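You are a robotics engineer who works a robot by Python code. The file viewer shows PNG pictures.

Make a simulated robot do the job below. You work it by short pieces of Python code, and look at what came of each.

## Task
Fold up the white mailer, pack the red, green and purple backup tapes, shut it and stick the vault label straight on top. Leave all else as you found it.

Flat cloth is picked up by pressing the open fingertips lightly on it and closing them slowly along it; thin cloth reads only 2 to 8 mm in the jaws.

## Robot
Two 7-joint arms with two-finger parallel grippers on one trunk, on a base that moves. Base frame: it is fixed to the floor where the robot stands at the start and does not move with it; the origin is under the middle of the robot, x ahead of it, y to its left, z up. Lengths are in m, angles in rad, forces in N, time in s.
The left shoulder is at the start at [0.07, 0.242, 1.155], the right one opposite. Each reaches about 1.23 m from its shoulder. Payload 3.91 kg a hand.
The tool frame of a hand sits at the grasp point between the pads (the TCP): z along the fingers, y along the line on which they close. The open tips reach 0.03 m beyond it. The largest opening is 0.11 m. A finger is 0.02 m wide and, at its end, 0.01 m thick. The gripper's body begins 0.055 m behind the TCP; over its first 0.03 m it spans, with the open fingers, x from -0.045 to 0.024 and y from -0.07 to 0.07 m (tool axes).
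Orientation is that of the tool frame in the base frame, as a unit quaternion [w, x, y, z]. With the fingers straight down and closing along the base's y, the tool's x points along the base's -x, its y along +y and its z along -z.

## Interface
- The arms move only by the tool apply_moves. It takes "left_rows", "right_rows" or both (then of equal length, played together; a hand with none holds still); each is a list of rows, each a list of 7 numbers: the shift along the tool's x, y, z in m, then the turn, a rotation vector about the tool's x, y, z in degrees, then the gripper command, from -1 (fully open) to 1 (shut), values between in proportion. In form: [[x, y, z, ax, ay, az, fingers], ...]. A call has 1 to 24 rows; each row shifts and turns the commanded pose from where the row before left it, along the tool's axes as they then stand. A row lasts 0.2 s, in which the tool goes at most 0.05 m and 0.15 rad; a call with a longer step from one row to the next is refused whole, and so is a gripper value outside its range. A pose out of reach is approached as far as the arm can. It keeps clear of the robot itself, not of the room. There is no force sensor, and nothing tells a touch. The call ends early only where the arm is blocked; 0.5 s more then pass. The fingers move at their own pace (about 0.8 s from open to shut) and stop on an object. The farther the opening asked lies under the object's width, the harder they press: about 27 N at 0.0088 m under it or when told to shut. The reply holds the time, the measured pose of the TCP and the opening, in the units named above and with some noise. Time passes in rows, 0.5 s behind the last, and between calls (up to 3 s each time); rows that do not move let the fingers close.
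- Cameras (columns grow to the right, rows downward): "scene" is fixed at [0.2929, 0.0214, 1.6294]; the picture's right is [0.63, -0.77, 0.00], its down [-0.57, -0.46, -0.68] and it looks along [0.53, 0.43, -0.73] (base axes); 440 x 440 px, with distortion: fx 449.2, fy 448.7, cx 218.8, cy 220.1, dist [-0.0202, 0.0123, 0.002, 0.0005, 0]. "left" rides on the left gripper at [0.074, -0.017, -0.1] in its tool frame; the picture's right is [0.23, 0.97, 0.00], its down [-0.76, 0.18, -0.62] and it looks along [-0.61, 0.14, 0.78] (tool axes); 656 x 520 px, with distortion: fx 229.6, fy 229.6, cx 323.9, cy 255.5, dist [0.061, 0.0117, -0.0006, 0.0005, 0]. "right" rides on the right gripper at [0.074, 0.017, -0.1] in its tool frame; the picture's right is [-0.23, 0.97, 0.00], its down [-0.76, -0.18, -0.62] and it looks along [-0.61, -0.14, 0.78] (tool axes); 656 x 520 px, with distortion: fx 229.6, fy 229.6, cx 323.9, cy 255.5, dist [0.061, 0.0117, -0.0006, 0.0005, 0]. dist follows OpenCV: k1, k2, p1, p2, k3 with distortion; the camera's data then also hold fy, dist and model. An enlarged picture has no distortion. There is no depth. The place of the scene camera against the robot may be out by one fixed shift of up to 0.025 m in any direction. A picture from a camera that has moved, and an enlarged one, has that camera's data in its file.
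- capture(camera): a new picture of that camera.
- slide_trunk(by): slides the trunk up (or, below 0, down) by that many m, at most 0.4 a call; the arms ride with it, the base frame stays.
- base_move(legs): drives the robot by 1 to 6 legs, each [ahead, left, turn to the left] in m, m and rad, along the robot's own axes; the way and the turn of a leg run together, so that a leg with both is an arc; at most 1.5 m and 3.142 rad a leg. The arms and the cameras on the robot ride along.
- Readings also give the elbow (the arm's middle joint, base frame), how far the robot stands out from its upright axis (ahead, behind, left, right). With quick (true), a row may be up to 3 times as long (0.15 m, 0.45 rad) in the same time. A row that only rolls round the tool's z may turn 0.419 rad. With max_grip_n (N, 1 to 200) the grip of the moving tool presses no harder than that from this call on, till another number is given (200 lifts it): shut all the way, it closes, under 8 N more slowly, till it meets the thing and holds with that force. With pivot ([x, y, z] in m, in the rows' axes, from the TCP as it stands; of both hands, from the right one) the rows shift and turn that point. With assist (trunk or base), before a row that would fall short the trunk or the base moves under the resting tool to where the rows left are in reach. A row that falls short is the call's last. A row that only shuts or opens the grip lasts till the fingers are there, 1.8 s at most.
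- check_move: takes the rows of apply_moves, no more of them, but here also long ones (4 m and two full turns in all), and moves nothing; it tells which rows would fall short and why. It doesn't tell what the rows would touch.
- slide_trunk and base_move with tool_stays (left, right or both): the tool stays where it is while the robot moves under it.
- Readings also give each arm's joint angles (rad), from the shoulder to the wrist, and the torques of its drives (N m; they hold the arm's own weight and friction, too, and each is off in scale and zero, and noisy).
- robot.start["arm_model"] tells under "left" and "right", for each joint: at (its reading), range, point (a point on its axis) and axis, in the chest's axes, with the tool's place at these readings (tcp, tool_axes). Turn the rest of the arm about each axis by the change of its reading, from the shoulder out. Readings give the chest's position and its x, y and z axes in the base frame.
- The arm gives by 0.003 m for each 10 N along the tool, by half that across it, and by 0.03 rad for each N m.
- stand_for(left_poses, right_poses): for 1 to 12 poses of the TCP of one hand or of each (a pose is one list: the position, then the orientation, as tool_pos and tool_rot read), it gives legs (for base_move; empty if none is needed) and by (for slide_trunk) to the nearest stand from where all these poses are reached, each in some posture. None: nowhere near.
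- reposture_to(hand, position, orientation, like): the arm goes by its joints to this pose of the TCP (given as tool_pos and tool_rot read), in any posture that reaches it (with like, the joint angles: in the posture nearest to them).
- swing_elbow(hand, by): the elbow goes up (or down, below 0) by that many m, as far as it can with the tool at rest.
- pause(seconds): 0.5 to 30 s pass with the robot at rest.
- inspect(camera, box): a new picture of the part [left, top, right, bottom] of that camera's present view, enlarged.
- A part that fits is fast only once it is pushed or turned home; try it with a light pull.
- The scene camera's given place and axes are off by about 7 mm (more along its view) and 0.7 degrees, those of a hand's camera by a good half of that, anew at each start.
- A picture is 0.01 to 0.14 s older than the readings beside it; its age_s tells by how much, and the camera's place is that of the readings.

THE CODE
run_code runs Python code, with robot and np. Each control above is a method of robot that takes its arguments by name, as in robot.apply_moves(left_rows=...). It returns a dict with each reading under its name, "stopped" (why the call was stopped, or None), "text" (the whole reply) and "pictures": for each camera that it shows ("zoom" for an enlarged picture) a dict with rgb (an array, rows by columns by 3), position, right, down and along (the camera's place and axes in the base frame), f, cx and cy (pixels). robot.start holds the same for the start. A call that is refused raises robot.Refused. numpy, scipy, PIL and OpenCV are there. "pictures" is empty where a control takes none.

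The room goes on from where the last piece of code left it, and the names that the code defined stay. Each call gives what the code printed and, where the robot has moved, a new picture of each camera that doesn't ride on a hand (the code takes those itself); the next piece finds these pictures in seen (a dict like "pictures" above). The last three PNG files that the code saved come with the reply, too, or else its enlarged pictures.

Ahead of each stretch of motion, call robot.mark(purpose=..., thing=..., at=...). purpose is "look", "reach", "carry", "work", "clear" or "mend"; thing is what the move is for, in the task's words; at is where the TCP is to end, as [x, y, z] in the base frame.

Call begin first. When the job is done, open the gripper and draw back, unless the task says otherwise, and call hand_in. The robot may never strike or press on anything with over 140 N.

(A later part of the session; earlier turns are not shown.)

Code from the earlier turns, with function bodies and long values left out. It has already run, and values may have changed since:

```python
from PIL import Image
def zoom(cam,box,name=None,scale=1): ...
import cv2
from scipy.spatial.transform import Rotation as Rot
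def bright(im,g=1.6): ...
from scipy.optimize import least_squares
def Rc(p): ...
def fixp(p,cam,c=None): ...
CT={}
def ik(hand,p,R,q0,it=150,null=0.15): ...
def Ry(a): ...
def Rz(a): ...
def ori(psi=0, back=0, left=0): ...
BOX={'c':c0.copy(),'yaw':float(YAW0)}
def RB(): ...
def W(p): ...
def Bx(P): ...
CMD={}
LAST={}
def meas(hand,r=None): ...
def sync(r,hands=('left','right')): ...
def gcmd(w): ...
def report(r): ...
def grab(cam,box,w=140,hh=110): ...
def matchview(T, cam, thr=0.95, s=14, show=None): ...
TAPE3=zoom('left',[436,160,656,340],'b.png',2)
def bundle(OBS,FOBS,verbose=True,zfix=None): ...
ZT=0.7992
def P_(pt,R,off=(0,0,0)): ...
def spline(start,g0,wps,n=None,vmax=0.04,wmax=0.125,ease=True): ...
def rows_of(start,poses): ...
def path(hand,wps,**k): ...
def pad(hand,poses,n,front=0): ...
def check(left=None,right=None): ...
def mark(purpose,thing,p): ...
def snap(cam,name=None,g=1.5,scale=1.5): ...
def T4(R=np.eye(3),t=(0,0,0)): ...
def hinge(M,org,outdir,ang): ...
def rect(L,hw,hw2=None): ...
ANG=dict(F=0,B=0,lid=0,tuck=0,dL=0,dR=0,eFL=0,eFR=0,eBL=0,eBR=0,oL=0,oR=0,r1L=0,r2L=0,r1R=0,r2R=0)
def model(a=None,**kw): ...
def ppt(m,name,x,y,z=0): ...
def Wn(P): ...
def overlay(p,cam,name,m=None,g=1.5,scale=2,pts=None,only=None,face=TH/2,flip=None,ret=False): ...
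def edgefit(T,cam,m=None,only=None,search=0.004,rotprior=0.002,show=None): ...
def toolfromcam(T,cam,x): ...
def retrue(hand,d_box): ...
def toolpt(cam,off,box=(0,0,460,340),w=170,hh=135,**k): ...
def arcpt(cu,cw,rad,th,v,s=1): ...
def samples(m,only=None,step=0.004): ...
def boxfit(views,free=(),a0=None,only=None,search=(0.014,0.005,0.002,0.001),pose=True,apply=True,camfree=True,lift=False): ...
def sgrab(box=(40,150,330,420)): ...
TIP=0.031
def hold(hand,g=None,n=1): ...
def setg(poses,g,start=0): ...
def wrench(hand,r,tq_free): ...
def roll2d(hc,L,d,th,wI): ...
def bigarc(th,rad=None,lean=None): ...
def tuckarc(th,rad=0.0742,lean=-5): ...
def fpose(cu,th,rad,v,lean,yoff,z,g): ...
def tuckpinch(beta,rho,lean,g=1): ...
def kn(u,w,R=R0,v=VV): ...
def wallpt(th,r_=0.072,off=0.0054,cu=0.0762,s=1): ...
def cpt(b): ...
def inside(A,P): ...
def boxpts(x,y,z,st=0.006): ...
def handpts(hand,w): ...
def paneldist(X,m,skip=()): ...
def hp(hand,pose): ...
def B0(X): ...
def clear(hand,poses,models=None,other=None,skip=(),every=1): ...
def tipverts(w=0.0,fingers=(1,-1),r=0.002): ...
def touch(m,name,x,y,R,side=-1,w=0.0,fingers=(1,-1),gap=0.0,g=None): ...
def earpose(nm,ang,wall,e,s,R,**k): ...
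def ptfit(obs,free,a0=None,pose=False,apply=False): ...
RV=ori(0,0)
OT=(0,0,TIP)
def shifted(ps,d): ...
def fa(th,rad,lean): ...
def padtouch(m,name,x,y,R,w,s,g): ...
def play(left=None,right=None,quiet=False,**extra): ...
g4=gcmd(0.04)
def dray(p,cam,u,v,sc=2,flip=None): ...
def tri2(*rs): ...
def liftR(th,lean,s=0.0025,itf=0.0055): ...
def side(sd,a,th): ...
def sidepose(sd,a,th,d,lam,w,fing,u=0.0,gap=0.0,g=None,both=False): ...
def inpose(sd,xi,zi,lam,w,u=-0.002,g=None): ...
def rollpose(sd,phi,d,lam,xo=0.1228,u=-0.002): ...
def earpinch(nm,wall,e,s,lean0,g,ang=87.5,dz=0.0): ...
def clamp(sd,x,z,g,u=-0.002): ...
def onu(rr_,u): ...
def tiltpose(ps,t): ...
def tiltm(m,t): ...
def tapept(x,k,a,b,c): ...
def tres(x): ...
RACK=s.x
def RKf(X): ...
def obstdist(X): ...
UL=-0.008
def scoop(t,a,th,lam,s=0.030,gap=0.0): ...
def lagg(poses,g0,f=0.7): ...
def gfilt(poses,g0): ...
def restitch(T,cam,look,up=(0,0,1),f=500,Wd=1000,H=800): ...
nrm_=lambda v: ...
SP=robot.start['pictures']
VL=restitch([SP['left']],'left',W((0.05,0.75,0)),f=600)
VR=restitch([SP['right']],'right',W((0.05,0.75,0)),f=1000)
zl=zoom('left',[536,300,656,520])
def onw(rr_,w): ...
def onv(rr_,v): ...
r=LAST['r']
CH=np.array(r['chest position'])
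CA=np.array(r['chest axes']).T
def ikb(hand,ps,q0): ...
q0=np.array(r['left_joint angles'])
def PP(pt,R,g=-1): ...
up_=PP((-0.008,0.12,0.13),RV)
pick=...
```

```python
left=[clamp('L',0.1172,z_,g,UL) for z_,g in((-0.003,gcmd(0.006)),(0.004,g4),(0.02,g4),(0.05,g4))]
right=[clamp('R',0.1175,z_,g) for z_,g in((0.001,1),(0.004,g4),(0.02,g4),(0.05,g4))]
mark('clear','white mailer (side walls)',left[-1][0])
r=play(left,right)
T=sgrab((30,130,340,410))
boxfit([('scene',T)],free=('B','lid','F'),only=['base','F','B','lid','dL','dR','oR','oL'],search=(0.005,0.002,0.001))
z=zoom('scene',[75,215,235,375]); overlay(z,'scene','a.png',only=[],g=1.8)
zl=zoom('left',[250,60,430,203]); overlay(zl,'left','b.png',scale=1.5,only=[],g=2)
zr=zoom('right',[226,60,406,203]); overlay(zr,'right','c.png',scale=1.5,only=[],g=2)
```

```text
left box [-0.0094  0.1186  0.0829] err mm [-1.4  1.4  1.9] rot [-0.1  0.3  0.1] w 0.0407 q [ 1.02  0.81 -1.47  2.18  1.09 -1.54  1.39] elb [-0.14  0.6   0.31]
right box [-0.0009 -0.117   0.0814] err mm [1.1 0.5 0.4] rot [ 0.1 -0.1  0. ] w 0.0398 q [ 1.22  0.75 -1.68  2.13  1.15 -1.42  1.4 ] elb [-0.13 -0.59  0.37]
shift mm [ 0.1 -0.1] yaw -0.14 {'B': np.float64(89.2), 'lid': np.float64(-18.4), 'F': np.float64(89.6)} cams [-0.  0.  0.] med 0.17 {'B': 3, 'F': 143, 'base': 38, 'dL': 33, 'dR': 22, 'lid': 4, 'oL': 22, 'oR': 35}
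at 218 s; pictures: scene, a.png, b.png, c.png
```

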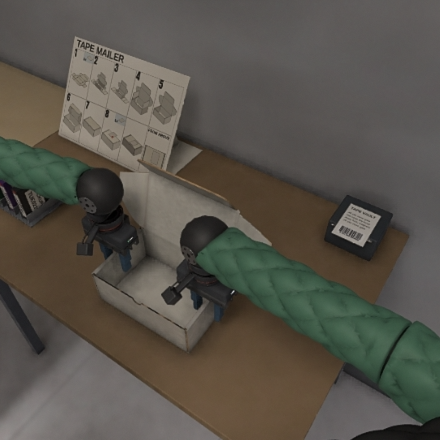

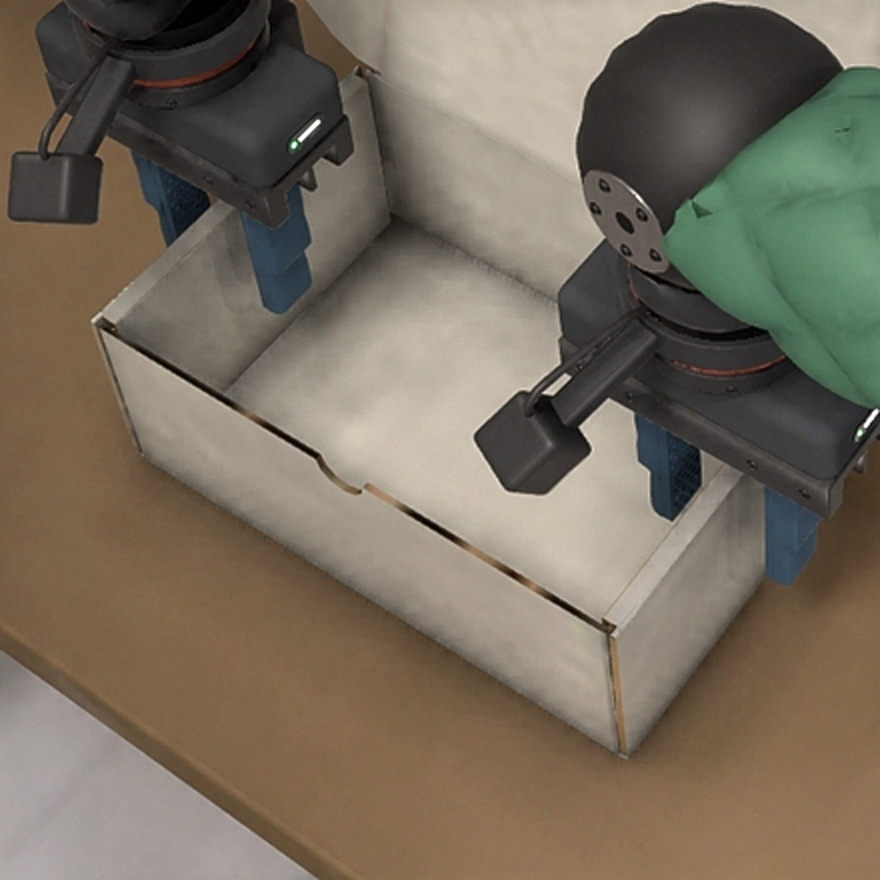

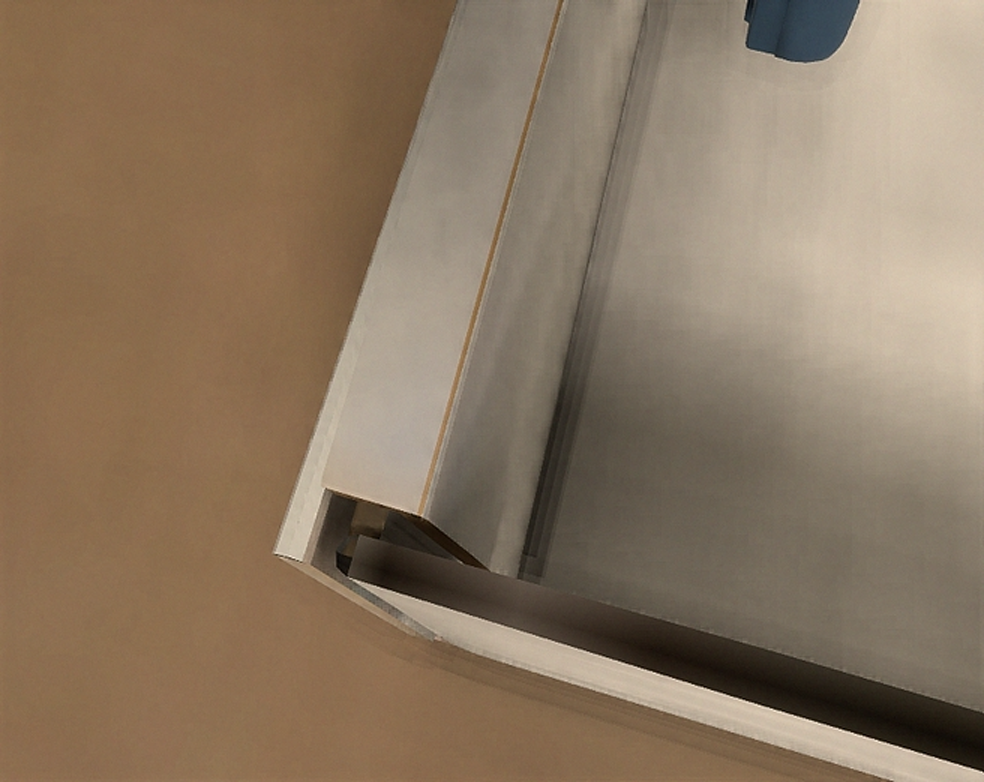

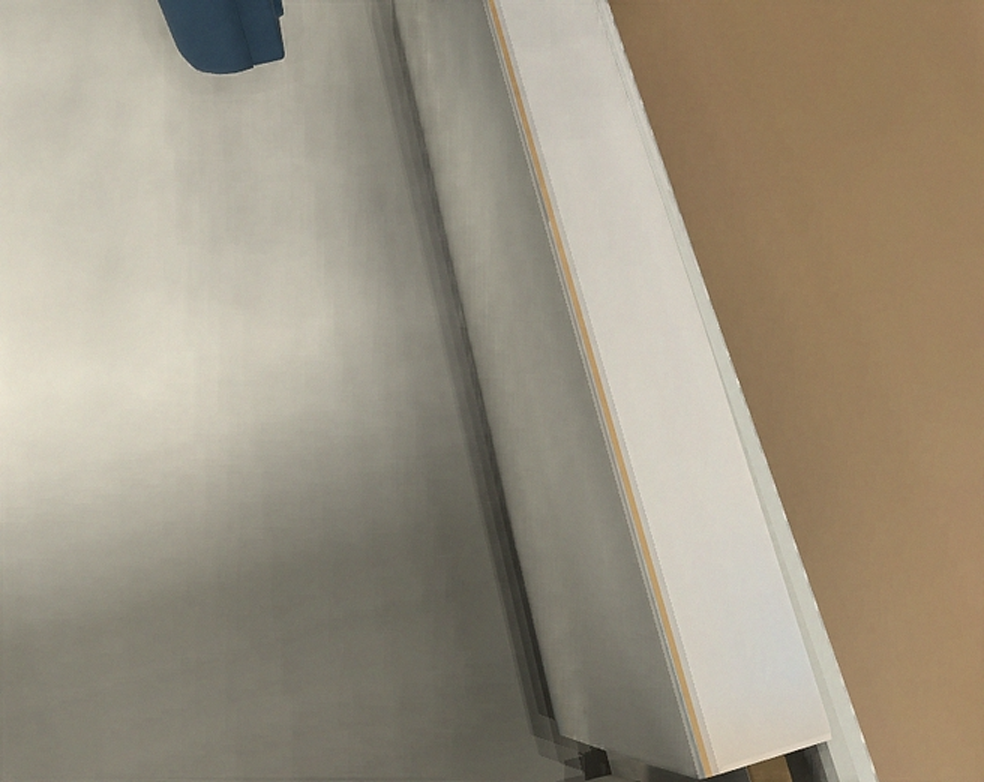

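```python
print('inner wall foot',onw(dray(z,'scene',390,228),0.003),onw(dray(z,'scene',228,390),0.003))
RDR=ori(0,-22,-55); RDL=ori(0,-22,55)
left=path('left',[(*P_((-0.008,0.122,0.105),RV,OT),g4),(*P_((0.0,0.2,0.17),ori(-10,0,2),OT),-1),(*P_((0.015,0.36,0.2),ori(-28,0,8),OT),-1)],vmax=0.042)
left=[(p,R,g4 if i<2 else -1) for i,(p,R,g) in enumerate(left)]
right=path('right',[(*P_((-0.002,-0.122,0.108),ori(0,0,-5),OT),g4),(*P_((0.03,-0.21,0.15),ori(0,-10,-30),OT),1),(*P_((0.115,-0.235,0.178),ori(0,-20,-50),OT),1),(*P_((0.135,-0.195,0.18),RDR,OT),1)],vmax=0.04)
right=[(p,R,g4 if i<4 else 1) for i,(p,R,g) in enumerate(right)]
print(len(left),len(right)); clear('left',left,every=2,other=right); clear('right',right,other=left); check(left,right)
```

```text
inner wall foot [0.0675 0.1103 0.003 ] [-0.035   0.1116  0.003 ]
10 12
0 [-0.008  0.117  0.092] low 61 other 101 tape0 251 |  f+:eFL13 f-:iL15
2 [-0.007  0.132  0.156] low 124 other 132 tape0 235 | 
4 [0.    0.205 0.202] low 168 other 278 tape0 175 | 
6 [0.007 0.28  0.222] low 185 other 419 tape0 120 | 
8 [0.014 0.353 0.231] low 191 other 523 tape0 86 | 
9 [0.015 0.364 0.231] low 191 other 540 tape0 84 | 
0 [-0.002 -0.118  0.092] low 61 other 101 disp 299 |  f+:iR15 f-:oR16
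1 [-0.002 -0.121  0.124] low 91 other 110 disp 308 |  f+:iR14 f-:oR18
2 [-0.001 -0.13   0.146] low 110 other 132 disp 311 | 
3 [ 0.004 -0.155  0.157] low 119 other 199 disp 302 | 
4 [ 0.014 -0.188  0.166] low 132 other 278 disp 291 | 
5 [ 0.027 -0.216  0.173] low 139 other 353 disp 277 | 
6 [ 0.045 -0.231  0.18 ] low 147 other 419 disp 260 | 
7 [ 0.074 -0.244  0.188] low 156 other 477 disp 236 | 
8 [ 0.105 -0.253  0.195] low 164 other 523 disp 206 | 
9 [ 0.129 -0.256  0.197] low 168 other 540 disp 182 | 
10 [ 0.142 -0.23   0.197] low 167 other 518 disp 167 |  f+:dR17
11 [ 0.147 -0.219  0.196] low 165 other 508 disp 163 |  f+:dR12 f-:dR17
every row is in reach
at 218 s; pictures: scene
```

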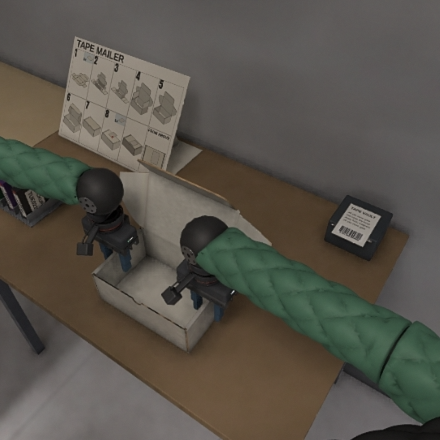

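```python
right=path('right',[(*P_((-0.002,-0.122,0.108),ori(0,0,-5),OT),g4),(*P_((0.03,-0.21,0.15),ori(0,-10,-30),OT),1),(*P_((0.11,-0.235,0.176),ori(0,-20,-50),OT),1),(*P_((0.138,-0.212,0.18),RDR,OT),1)],vmax=0.04)
right=[(p,R,g4 if i<4 else 1) for i,(p,R,g) in enumerate(right)]
mark('reach','red backup tape',W((0.05,0.61,0.09)))
r=play(left,right)
pl=snap('left'); overlay(pl,'left','a.png',only=[],scale=2,pts=[tapept(RACK,k,a,b,1) for k in range(4) for a in(-1,1) for b in(-1,1)])
prr=snap('right'); overlay(prr,'right','b.png',scale=1.5,only=['dR','lid','tuck'])
T=sgrab((30,130,340,410))
boxfit([('scene',T)],free=('B','lid','F','tuck'),a0=dict(ANG,lid=-16,tuck=48),only=['base','F','B','lid','dL','dR','oR','oL','tuck'],search=(0.006,0.002,0.001))
z=zoom('scene',[0,100,300,400]); overlay(z,'scene','c.png',scale=2.5)
```

```text
left box [0.0141 0.3658 0.2297] err mm [-0.9  1.5 -1. ] rot [-0.1 -0.   0.5] w 0.1096 q [ 1.14  1.34 -1.3   2.22  1.48 -1.4   0.41] elb [-0.34  0.76  0.46]
right box [ 0.149  -0.2347  0.1976] err mm [-0.6  0.9  1.1] rot [ 0.  -0.2 -0.1] w 0.0 q [ 1.1   0.92 -1.31  1.64  2.3  -1.34  0.27] elb [-0.2  -0.65  0.36]
shift mm [0.2 0.4] yaw 0.06 {'B': np.float64(88.9), 'lid': np.float64(-16.5), 'F': np.float64(89.6), 'tuck': np.float64(51.0)} cams [-0. -0. -0.] med 0.17 {'B': 2, 'F': 141, 'base': 21, 'dL': 55, 'dR': 51, 'lid': 3, 'oL': 37, 'oR': 64, 'tuck': 10}
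at 221 s; pictures: scene, a.png, b.png, c.png
```

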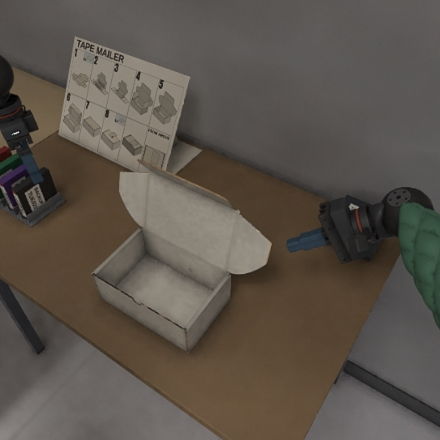

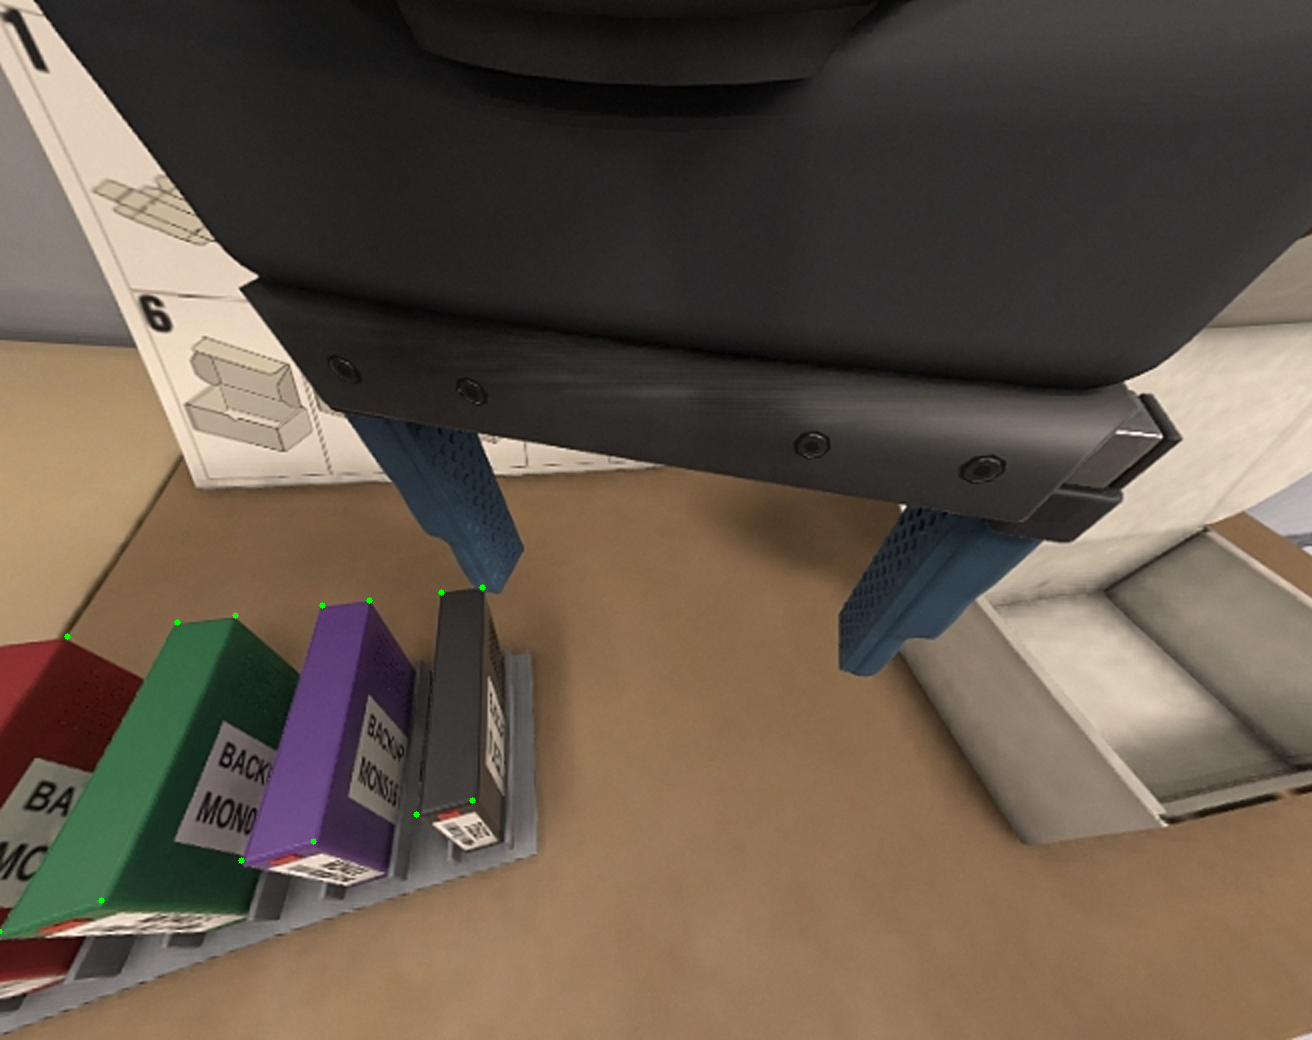

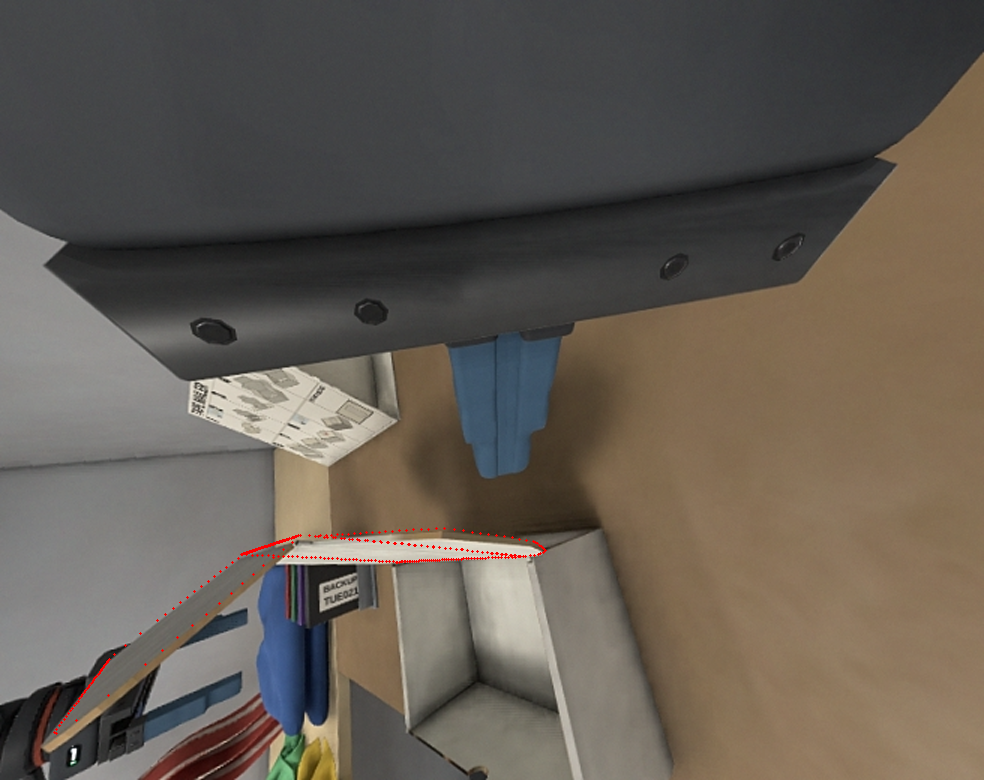

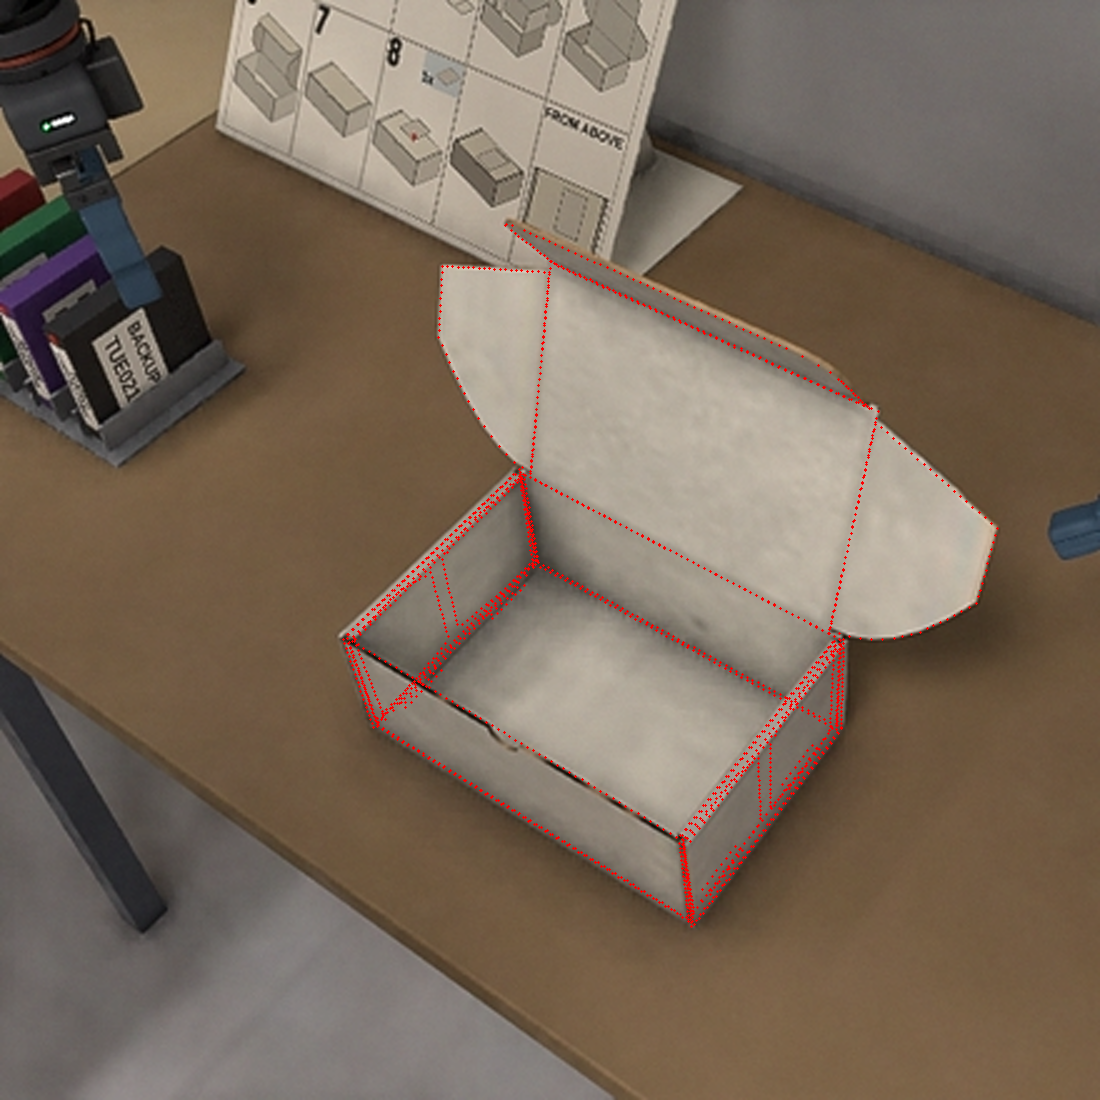

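```python
TR7=grab('right',(400,0,656,170),90,72)
VR=restitch(TR7,'right',W((-0.05,0.8,0.08)),f=1500,Wd=1300,H=900); im=bright(VR['rgb'],1.6).copy()
def vproj(Vv,X): Y=(np.asarray(X)-Vv['position']); return int(Vv['cx']+Vv['f']*(Y@Vv['right'])/(Y@Vv['along'])),int(Vv['cy']+Vv['f']*(Y@Vv['down'])/(Y@Vv['along']))
for u in np.arange(-0.3,0.21,0.05):
    for w_ in np.arange(0,0.21,0.05): cv2.circle(im,vproj(VR,W((u,0.74,w_))),3 if abs(u)>1e-6 else 5,(255,0,0),-1)
Image.fromarray(im).save('a.png'); print(Bx(VR['position']))
```

```text
[ 0.1202 -0.3183  0.2753]
at 221 s; pictures: a.png
```

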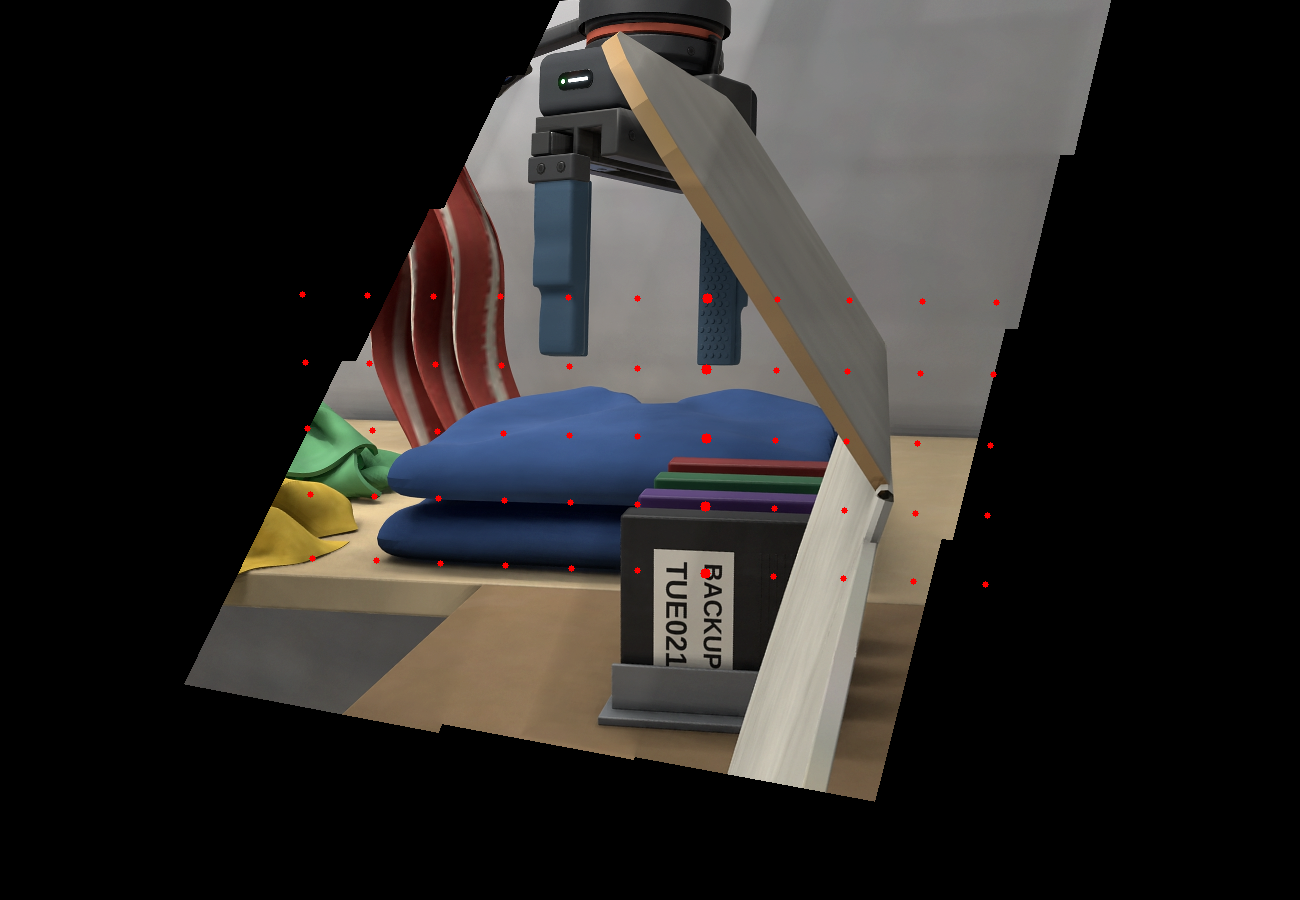

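```python
_od=obstdist
def obstdist(X):
    d=np.linalg.norm(np.maximum(np.maximum(np.array((-.26,.72,0))-X,X-np.array((.125,1.1,.095))),0),axis=1).min(); return min(_od(X),(d,'bundle'))
def tapepose(k,beta,depth,back=0.0,lift=0.0,g=-1,du=0.0,dv=0.0):
    "tips across the tape's length; depth: tip centre under the tape's top"
    G=Rz(RACK[2]); R=G@ori(-90,0,beta); X=np.r_[RACK[:2],ZT]+G@np.array((du,k*RACK[3]-0.002+dv,0.107-depth+lift))-R[:,2]*back
    return (X-R@np.array(OT),R,g)
pre=tapepose(3,42,0.025,0.04)
left=path('left',[(*P_((0.04,0.52,0.175),ori(-66,0,28),OT),-1),tapepose(3,42,0.025,0.075,0.004),pre],vmax=0.04,wmax=0.13)
clear('left',left+[tapepose(3,42,0.025),tapepose(3,42,0.025,lift=0.04)]); check(left)
INRACK=[0,1,2]; clear('left',[tapepose(2,50,0.033,0.04),tapepose(2,50,0.033)]); INRACK=[0,1]; clear('left',[tapepose(1,50,0.033,0.04),tapepose(1,50,0.033)]); INRACK=[0,1,2,3]
clear('left',[PP((0,0.0,0.0115),ori(-90,0,-30)),PP((0,0.006,0.033),ori(-90,0,-40)),PP((0,0.006,0.0545),ori(-90,0,-40))])
```

```text
0 [0.016 0.37  0.23 ] low 190 other 531 tape0 82 | 
1 [0.02  0.39  0.228] low 186 other 552 tape0 78 | 
2 [0.025 0.418 0.224] low 181 other 581 tape0 73 | 
3 [0.029 0.446 0.22 ] low 175 other 611 tape1 67 | 
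4 [0.033 0.475 0.214] low 169 other 643 tape1 61 | 
5 [0.037 0.505 0.209] low 163 other 677 tape2 56 | 
6 [0.04  0.535 0.202] low 158 other 711 tape2 50 | 
7 [0.043 0.574 0.196] low 154 other 753 tape3 46 | 
8 [0.047 0.617 0.188] low 150 other 800 tape3 43 | 
9 [0.049 0.653 0.178] low 144 other 835 tape3 50 | 
10 [0.05  0.668 0.165] low 135 other 843 tape3 50 | 
11 [0.049 0.654 0.144] low 113 other 830 tape3 24 | 
12 [0.049 0.645 0.135] low 105 other 822 tape3 12 | 
13 [0.048 0.618 0.105] low 75 other 798 tape3 2 | 
14 [0.048 0.618 0.145] low 115 other 794 tape3 7 | 
every row is in reach
0 [0.048 0.6   0.12 ] low 92 other 776 bundle 8 | 
1 [0.047 0.569 0.094] low 66 other 749 bundle 0 | 
0 [0.047 0.548 0.12 ] low 92 other 724 tape1 11 | 
1 [0.046 0.517 0.094] low 66 other 697 tape1 2 | 
0 [ 0.    -0.015  0.038] low 6 other 120 disp 289 |  f+:base4 f-:base4 body:F8
1 [-0.    -0.014  0.057] low 26 other 106 disp 285 |  f+:B5 f-:F4 body:F8 wrist:rR19
2 [-0.    -0.014  0.078] low 48 other 108 disp 290 |  f+:B7 f-:F6 body:lid13
at 221 s; pictures: scene
```

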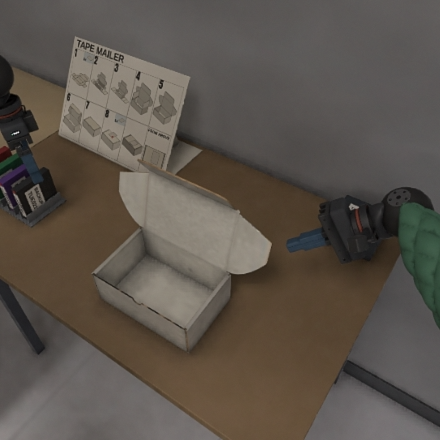

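```python
INRACK=[]; clear('left',[tapepose(3,42,0.025),tapepose(2,45,0.026),tapepose(1,50,0.028)]); 
for ps in (tapepose(3,42,0.025),tapepose(2,45,0.026)): c_=hp('left',ps)['cam']; print(c_.min(0),c_.max(0))
INRACK=[0,1,2,3]
mark('reach','red backup tape',tapepose(3,42,0.025)[0])
r=play(left)
pl=snap('left'); overlay(pl,'left','a.png',only=[],scale=2,pts=[tapept(RACK,k,a,b,1) for k in range(4) for a in(-1,1) for b in(-1,1)])
```

```text
0 [0.048 0.618 0.105] low 75 other 798 bundle 11 | 
1 [0.047 0.567 0.103] low 73 other 747 bundle 5 | 
2 [0.046 0.517 0.099] low 71 other 697 dividers 38 | 
[0.0076 0.7279 0.1064] [0.0588 0.7701 0.1745]
[0.0062 0.6804 0.0976] [0.0575 0.7192 0.1666]
left box [0.0477 0.6455 0.1341] err mm [-1.4  0.5 -0.7] rot [-0.1 -0.1  0.4] w 0.1096 q [ 0.88  1.5  -1.28  1.57  2.31 -1.22 -1.8 ] elb [-0.42  0.78  0.48]
right box [ 0.1485 -0.2335  0.1972] err mm [-0.7  2.6  0.7] rot [ 0.  -0.2 -0.1] w 0.0 q [ 1.1   0.92 -1.31  1.64  2.3  -1.34  0.27] elb [-0.2  -0.66  0.37]
at 225 s; pictures: scene, a.png
```

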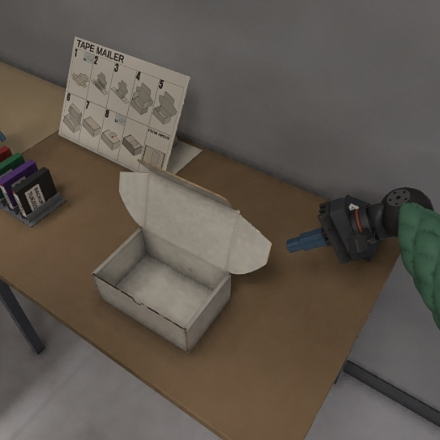

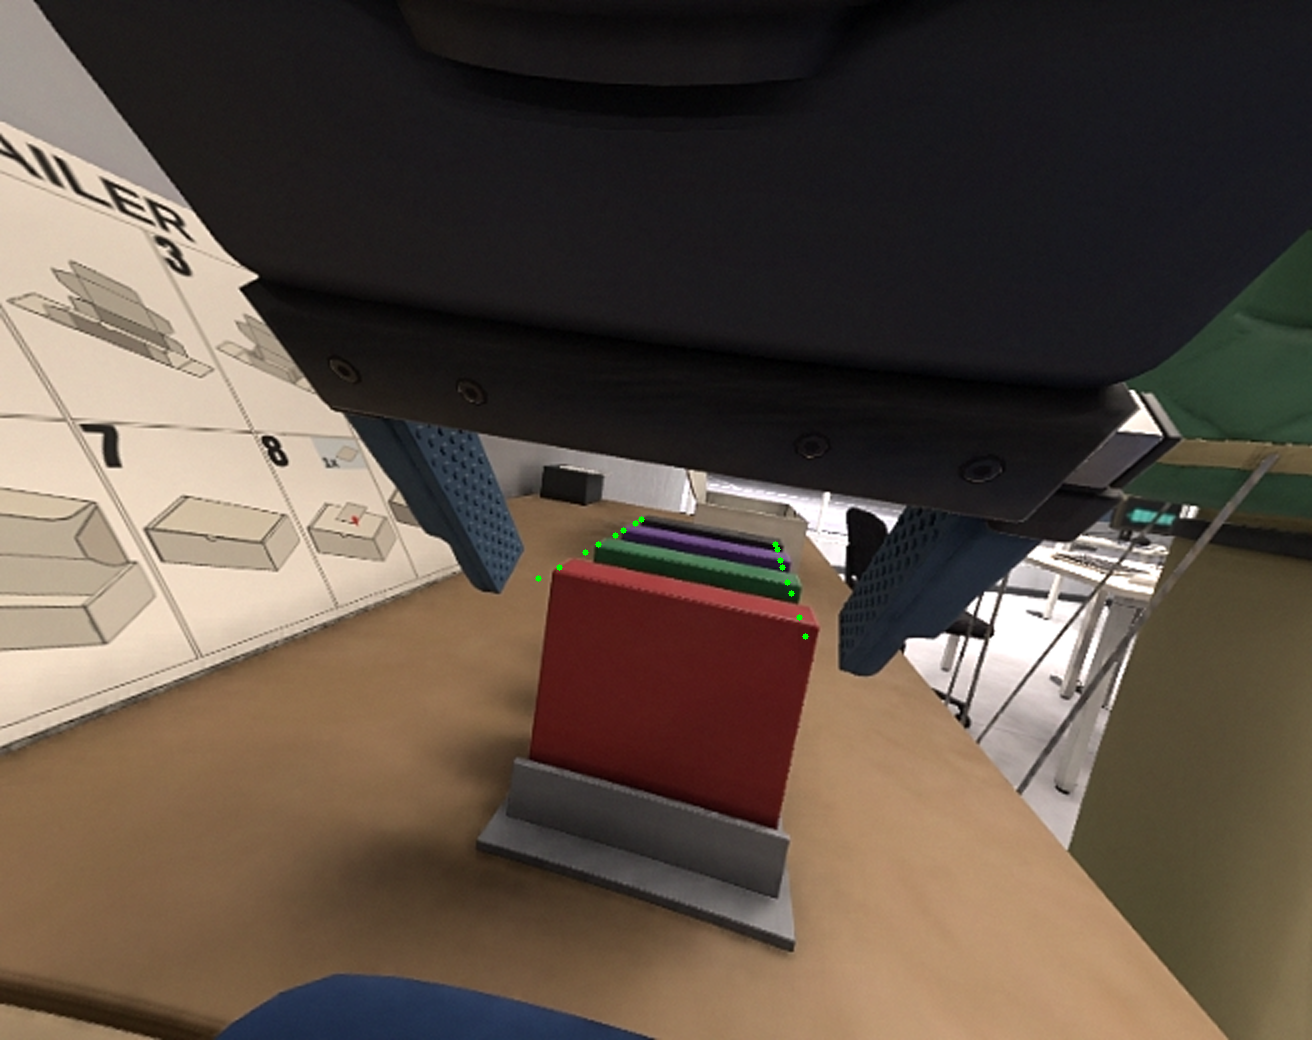

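```python
zt1=zoom('left',[230,90,410,250]); overlay(zt1,'left','a.png',only=[],scale=2,g=2)
pq=fixp(zt1,'left'); print(zt1['rgb'].shape)
```

```text
(521, 656, 3)
at 225 s; pictures: a.png
```

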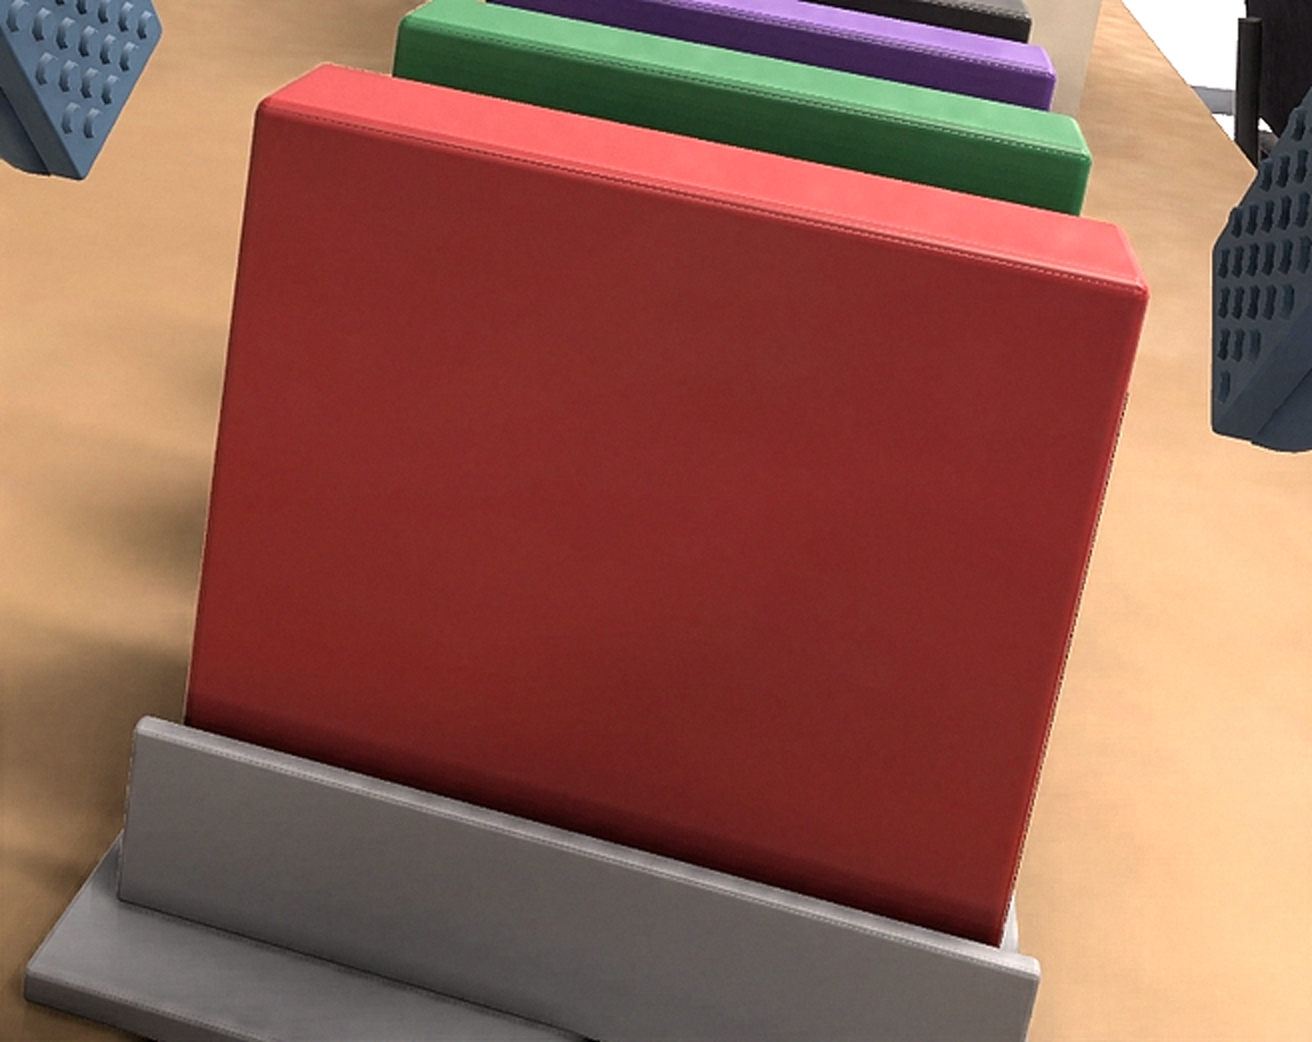

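```python
def toolof(p,cam):
    q=fixp(p,cam); c=fixp(CT[cam],cam); Rt=Rc(q)@Rc(c).T; return q['position']-Rt@c['position'],Rt
tp,tR=toolof(zt1,'left')
for (u_,v_),X in(((163,24),(-.01,.055,.03)),((82,181),(.01,.055,.03)),((1211,255),(-.01,-.055,.03)),((1212,430),(.01,-.055,.03))):
    o,d=dray(zt1,'left',u_,v_); ot=(o-tp)@tR; dt=d@tR; print(X,np.round(ot+dt*(0.03-ot[2])/dt[2],4))
ob=[(3,1,1,256,103),(3,-1,1,1152,290),(3,1,-1,325,61),(3,-1,-1,1120,220),(2,1,1,399,22),(2,-1,1,1093,155),(2,-1,-1,1075,116),(1,-1,1,1056,76),(1,-1,-1,1044,47),(0,-1,1,1031,21)]
def tfit(pic,ob,L=0.102,show=True):
    def pt(x,k,a,b,dz=0): return np.r_[RACK[:2],ZT]+Rz(RACK[2])@np.array((0,ob[0][0]*RACK[3],0))+Rz(RACK[2]+x[3])@np.array((x[0]+a*L/2,x[1]+(k-ob[0][0])*RACK[3]+b*0.01075,0.107+x[2]+dz))
    def res(x):
        o_=[]
        for k,a,b,u_,v_ in ob:
            o,d=dray(pic,'left',u_,v_); X=pt(x,k,a,b)-o; o_.append((1000 if k==ob[0][0] else 400)*(X-d*(X@d)))
        return np.concatenate(o_)
    s=least_squares(res,np.zeros(4),x_scale='jac'); 
    if show: print('du dv dw mm',np.round(1000*s.x[:3],1),'yaw',round(s.x[3],2),'res',np.round(np.linalg.norm(s.fun.reshape(-1,3),axis=1),1))
    return s.x
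for L in(0.102,0.1054): tfit(zt1,ob,L)
print('picture tool vs cmd',1000*Rz(RACK[2]).T@(tp-CMD['left'][0]),np.degrees(Rot.from_matrix(tR@CMD['left'][1].T).as_rotvec()))
```

```text
(-0.01, 0.055, 0.03) [-0.0103  0.055   0.03  ]
(0.01, 0.055, 0.03) [0.0097 0.0547 0.03  ]
(-0.01, -0.055, 0.03) [-0.0084 -0.0548  0.03  ]
(0.01, -0.055, 0.03) [ 0.0095 -0.055   0.03  ]
du dv dw mm [-4.1 -4.8  2.7] yaw 0.48 res [0.2 0.4 0.2 0.5 0.2 0.1 0.1 0.2 0.1 0.2]
du dv dw mm [ -3.7 -10.7   1. ] yaw 0.68 res [0.4 0.6 0.4 0.5 0.3 0.1 0.2 0.  0.3 0.1]
picture tool vs cmd [-2.1351  1.5837  1.0167] [ 0.0861 -0.1261  0.3629]
at 225 s; pictures: none, as the robot has not moved
```

```python
for px in((478,850),(794,949)): X=onw(dray(pl,'left',*px),0.0); print('plate edge',RKf(X))
TC=dict(du=-0.002,dv=-0.005)
gr=tapepose(3,42,0.0235,**TC)
left=[tapepose(3,42,0.0235,b_,**TC) for b_ in(0.033,0.02,0.007,0.0)]+[(gr[0],gr[1],1)]
r=play(left)
zt2=zoom('left',[190,70,450,290]); overlay(zt2,'left','a.png',only=[],scale=2,g=2)
```

```text
plate edge [[0.0546 0.1799 0.    ]]
plate edge [[-0.0649  0.1779  0.    ]]
left box [0.045  0.6144 0.1072] err mm [-1.3  1.1  0.7] rot [0.  0.  0.5] w 0.1018 q [ 0.84  1.48 -1.29  1.61  2.3  -1.15 -1.78] elb [-0.41  0.78  0.47]
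right box [ 0.1484 -0.2334  0.1972] err mm [-0.8  2.7  0.7] rot [ 0.  -0.2 -0.1] w 0.0 q [ 1.1   0.92 -1.31  1.64  2.3  -1.34  0.27] elb [-0.2  -0.66  0.36]
at 227 s; pictures: scene, a.png
```

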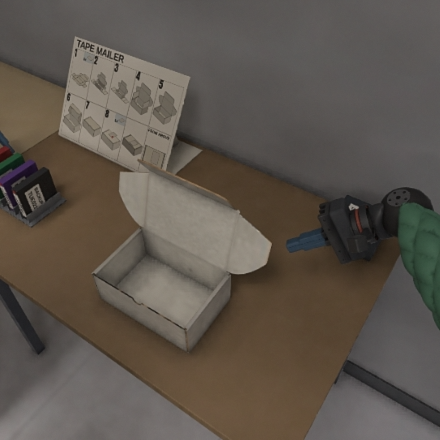

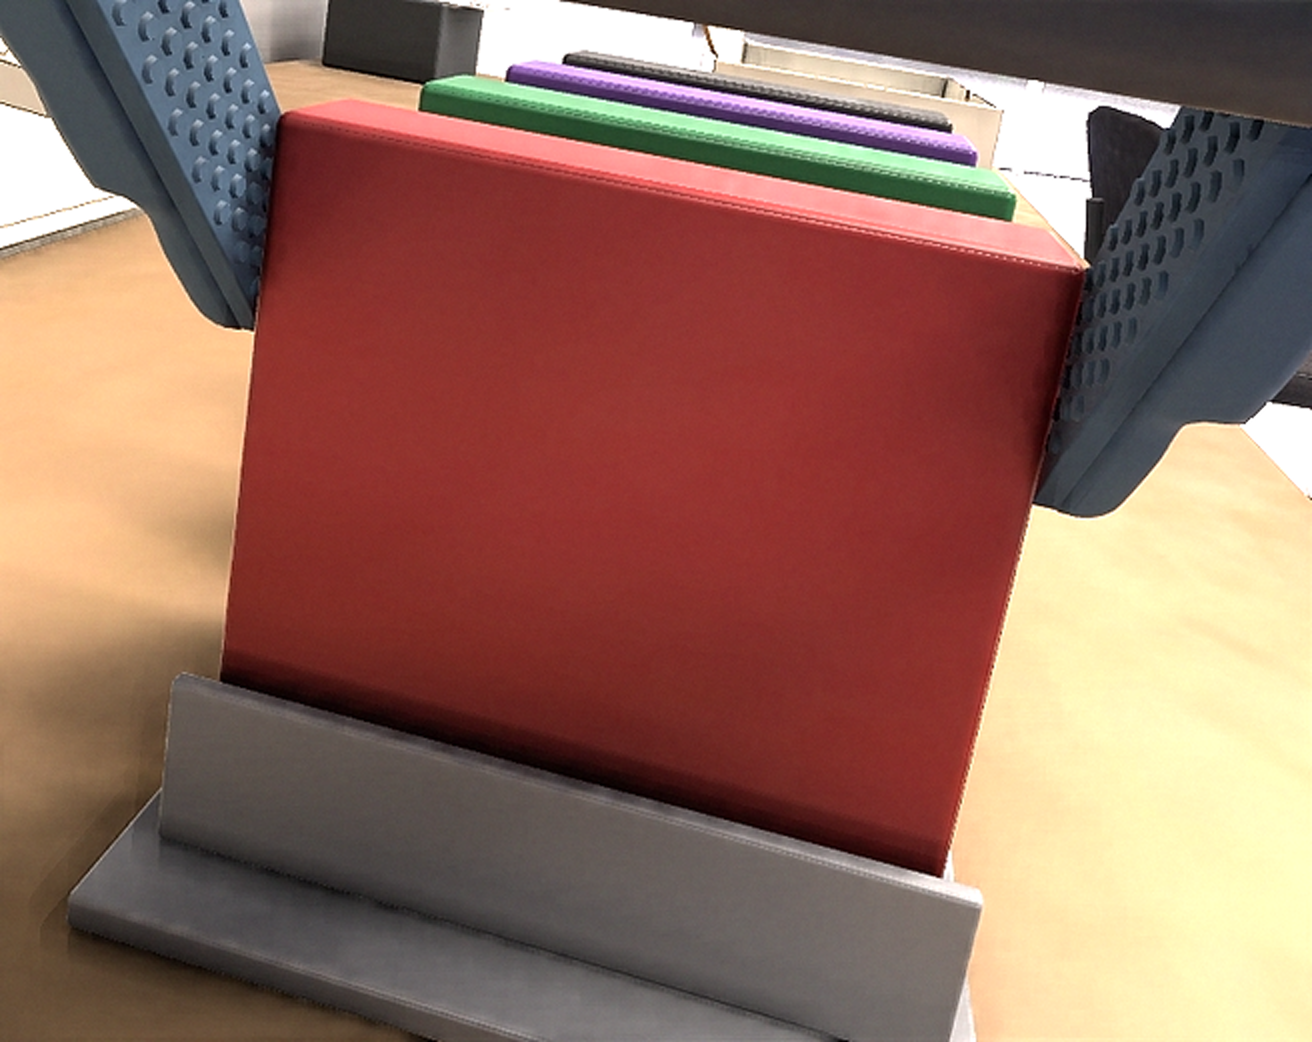

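```python
def inhand(pic,pts,sc=2):
    "pts: near-face rear top, rear low, front top, front low -> top corner (x,z) and the down direction in the tool's x-z plane"
    tp,tR=toolof(pic,'left'); Q=[]
    for (u_,v_),y in zip(pts,(.051,.051,-.051,-.051)):
        o,d=dray(pic,'left',u_,v_,sc); ot=(o-tp)@tR; dt=d@tR; Q.append((ot+dt*(y-ot[1])/dt[1])[[0,2]])
    Q=np.array(Q); top=(Q[0]+Q[2])/2; dn=nrm_(Q[1]-Q[0]+Q[3]-Q[2]); nf=np.array((-dn[1],dn[0])); print(np.round(Q,4),'angle',np.degrees(np.arctan2(dn[0],dn[1])).round(1),'tip: under top %.4f, in from near face %.4f'%((np.array((0,TIP))-top)@dn,(np.array((0,TIP))-top)@nf))
    return top,dn,nf
IH=inhand(zt2,((279,115),(221,682),(1086,268),(941,876)))
TH_,TT=0.1054,0.0215
def tapepts(ih): return np.array([(*(ih[0]+a*ih[1]+b*ih[2]),y) for a in np.linspace(0,TH_,8) for b in(0,TT) for y in np.linspace(-.051,.051,6)])[:,[0,2,1]]
def tapeclear(poses,ih,every=1):
    for i,ps in enumerate(poses):
        if i%every: continue
        X=Bx(tapepts(ih)@ps[1].T+ps[0]); print(i,'tape low %.3f'%X[:,2].min(),'v %.3f %.3f'%(X[:,1].min(),X[:,1].max()),np.round(paneldist(X,model())[0],3),paneldist(X,model())[1],np.round(obstdist(X)[0],3),obstdist(X)[1])
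INRACK=[0,1,2]; p_,R_=CMD['left']
def up(dz): return (p_+np.array([0,0,dz]),R_,1)
wp=[up(0.04),PP((0.042,0.585,0.19),ori(-91,0,30),1),PP((0.025,0.50,0.222),ori(-91,0,14),1),PP((-0.008,0.28,0.195),ori(-90,0,-14),1),PP((-0.012,0.09,0.152),ori(-90,0,-28),1),PP((-0.003,0.008,0.125),ori(-90,0,-30),1)]
left=setg(path('left',wp,vmax=0.043,wmax=0.12),1); print(len(left)); clear('left',left,every=2); tapeclear(left,IH); check(left)
```

```text
[[-0.0093  0.006 ]
 [ 0.0459  0.0678]
 [-0.0099  0.0065]
 [ 0.0455  0.0684]] angle 41.8 tip: under top 0.0248, in from near face 0.0093
21
0 [0.046 0.613 0.117] low 86 other 798 bundle 22 | 
2 [0.045 0.609 0.187] low 155 other 792 tape2 62 | 
4 [0.036 0.572 0.237] low 204 other 760 tape2 97 | 
6 [0.022 0.489 0.252] low 219 other 680 tape1 111 | 
8 [0.01  0.413 0.246] low 214 other 596 tape0 107 | 
10 [-0.001  0.334  0.235] low 202 other 513 tape0 129 | 
12 [-0.009  0.257  0.223] low 190 other 430 tape0 180 | 
14 [-0.013  0.18   0.207] low 174 other 348 tape0 244 | 
16 [-0.013  0.104  0.187] low 155 other 268 tape0 311 | 
18 [-0.008  0.029  0.165] low 132 other 189 card 346 | 
20 [-0.003 -0.007  0.152] low 120 other 149 disp 327 | 
0 tape low 0.013 v 0.579 0.603 0.392 dL 0.0 dividers
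1 tape low 0.042 v 0.579 0.603 0.39 dL 0.009 dividers
2 tape low 0.080 v 0.576 0.610 0.387 dL 0.026 tape2
3 tape low 0.109 v 0.567 0.611 0.378 dL 0.031 tape2
4 tape low 0.128 v 0.539 0.594 0.352 dL 0.025 tape2
5 tape low 0.142 v 0.497 0.562 0.312 dL 0.034 tape2
6 tape low 0.145 v 0.459 0.532 0.275 dL 0.038 tape1
7 tape low 0.146 v 0.423 0.501 0.24 dL 0.038 tape1
8 tape low 0.145 v 0.385 0.470 0.204 dL 0.037 tape0
9 tape low 0.143 v 0.348 0.438 0.17 dL 0.037 tape0
10 tape low 0.142 v 0.311 0.405 0.137 dL 0.054 tape0
11 tape low 0.140 v 0.274 0.372 0.107 dL 0.078 tape0
12 tape low 0.138 v 0.238 0.338 0.081 dL 0.106 tape0
13 tape low 0.135 v 0.201 0.302 0.066 dL 0.137 tape0
14 tape low 0.130 v 0.164 0.267 0.059 dL 0.17 tape0
15 tape low 0.124 v 0.127 0.231 0.054 dL 0.204 tape0
16 tape low 0.118 v 0.090 0.196 0.048 dL 0.238 tape0
17 tape low 0.111 v 0.054 0.160 0.029 rL 0.273 tape0
18 tape low 0.100 v 0.017 0.124 0.008 rL 0.284 card
19 tape low 0.091 v -0.010 0.096 0.02 F 0.291 card
20 tape low 0.088 v -0.019 0.087 0.022 F 0.294 card
every row is in reach
at 227 s; pictures: scene
```

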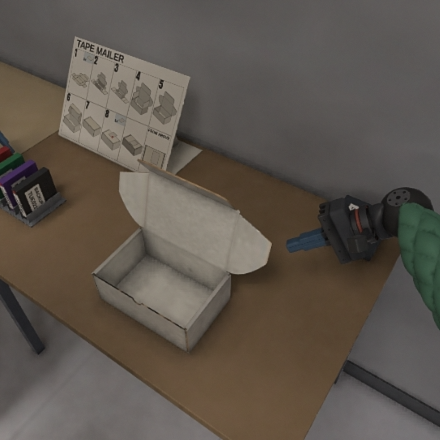

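```python
wp=[up(0.045),PP((0.042,0.585,0.19),ori(-91,0,31),1),PP((0.025,0.50,0.222),ori(-91,0,14),1),PP((-0.008,0.28,0.198),ori(-90,0,-14),1),PP((-0.012,0.085,0.163),ori(-90,0,-28),1),PP((-0.003,0.004,0.132),ori(-90,0,-30),1)]
left=setg(path('left',wp,vmax=0.043,wmax=0.12),1); tapeclear(left[-5:],IH)
mark('carry','red backup tape',W((0,-0.015,0.04)))
r=play(left)
pl=snap('left'); overlay(pl,'left','a.png',only=['F','B','base','rR','rL'],scale=2)
z=zoom('scene',[40,130,320,410]); overlay(z,'scene','b.png',only=['F','B','base','rR','rL','lid'])
```

```text
0 tape low 0.127 v 0.080 0.186 0.049 dL 0.249 tape0
1 tape low 0.121 v 0.045 0.152 0.035 rL 0.282 tape0
2 tape low 0.109 v 0.011 0.117 0.017 rL 0.289 card
3 tape low 0.099 v -0.015 0.092 0.022 F 0.295 card
4 tape low 0.095 v -0.023 0.083 0.022 F 0.297 card
left box [-0.0026 -0.0095  0.1581] err mm [ 0.4  2.  -0.7] rot [-0.   0.4  0.4] w 0.1018 q [ 1.56  0.33 -1.93  2.    1.48 -1.76  0.17] elb [0.03 0.37 0.49]
right box [ 0.1495 -0.2369  0.1961] err mm [ 0.3 -0.7 -0.4] rot [ 0.1 -0.2 -0.1] w 0.0 q [ 1.11  0.92 -1.32  1.65  2.3  -1.33  0.28] elb [-0.2  -0.66  0.36]
at 233 s; pictures: scene, a.png, b.png
```

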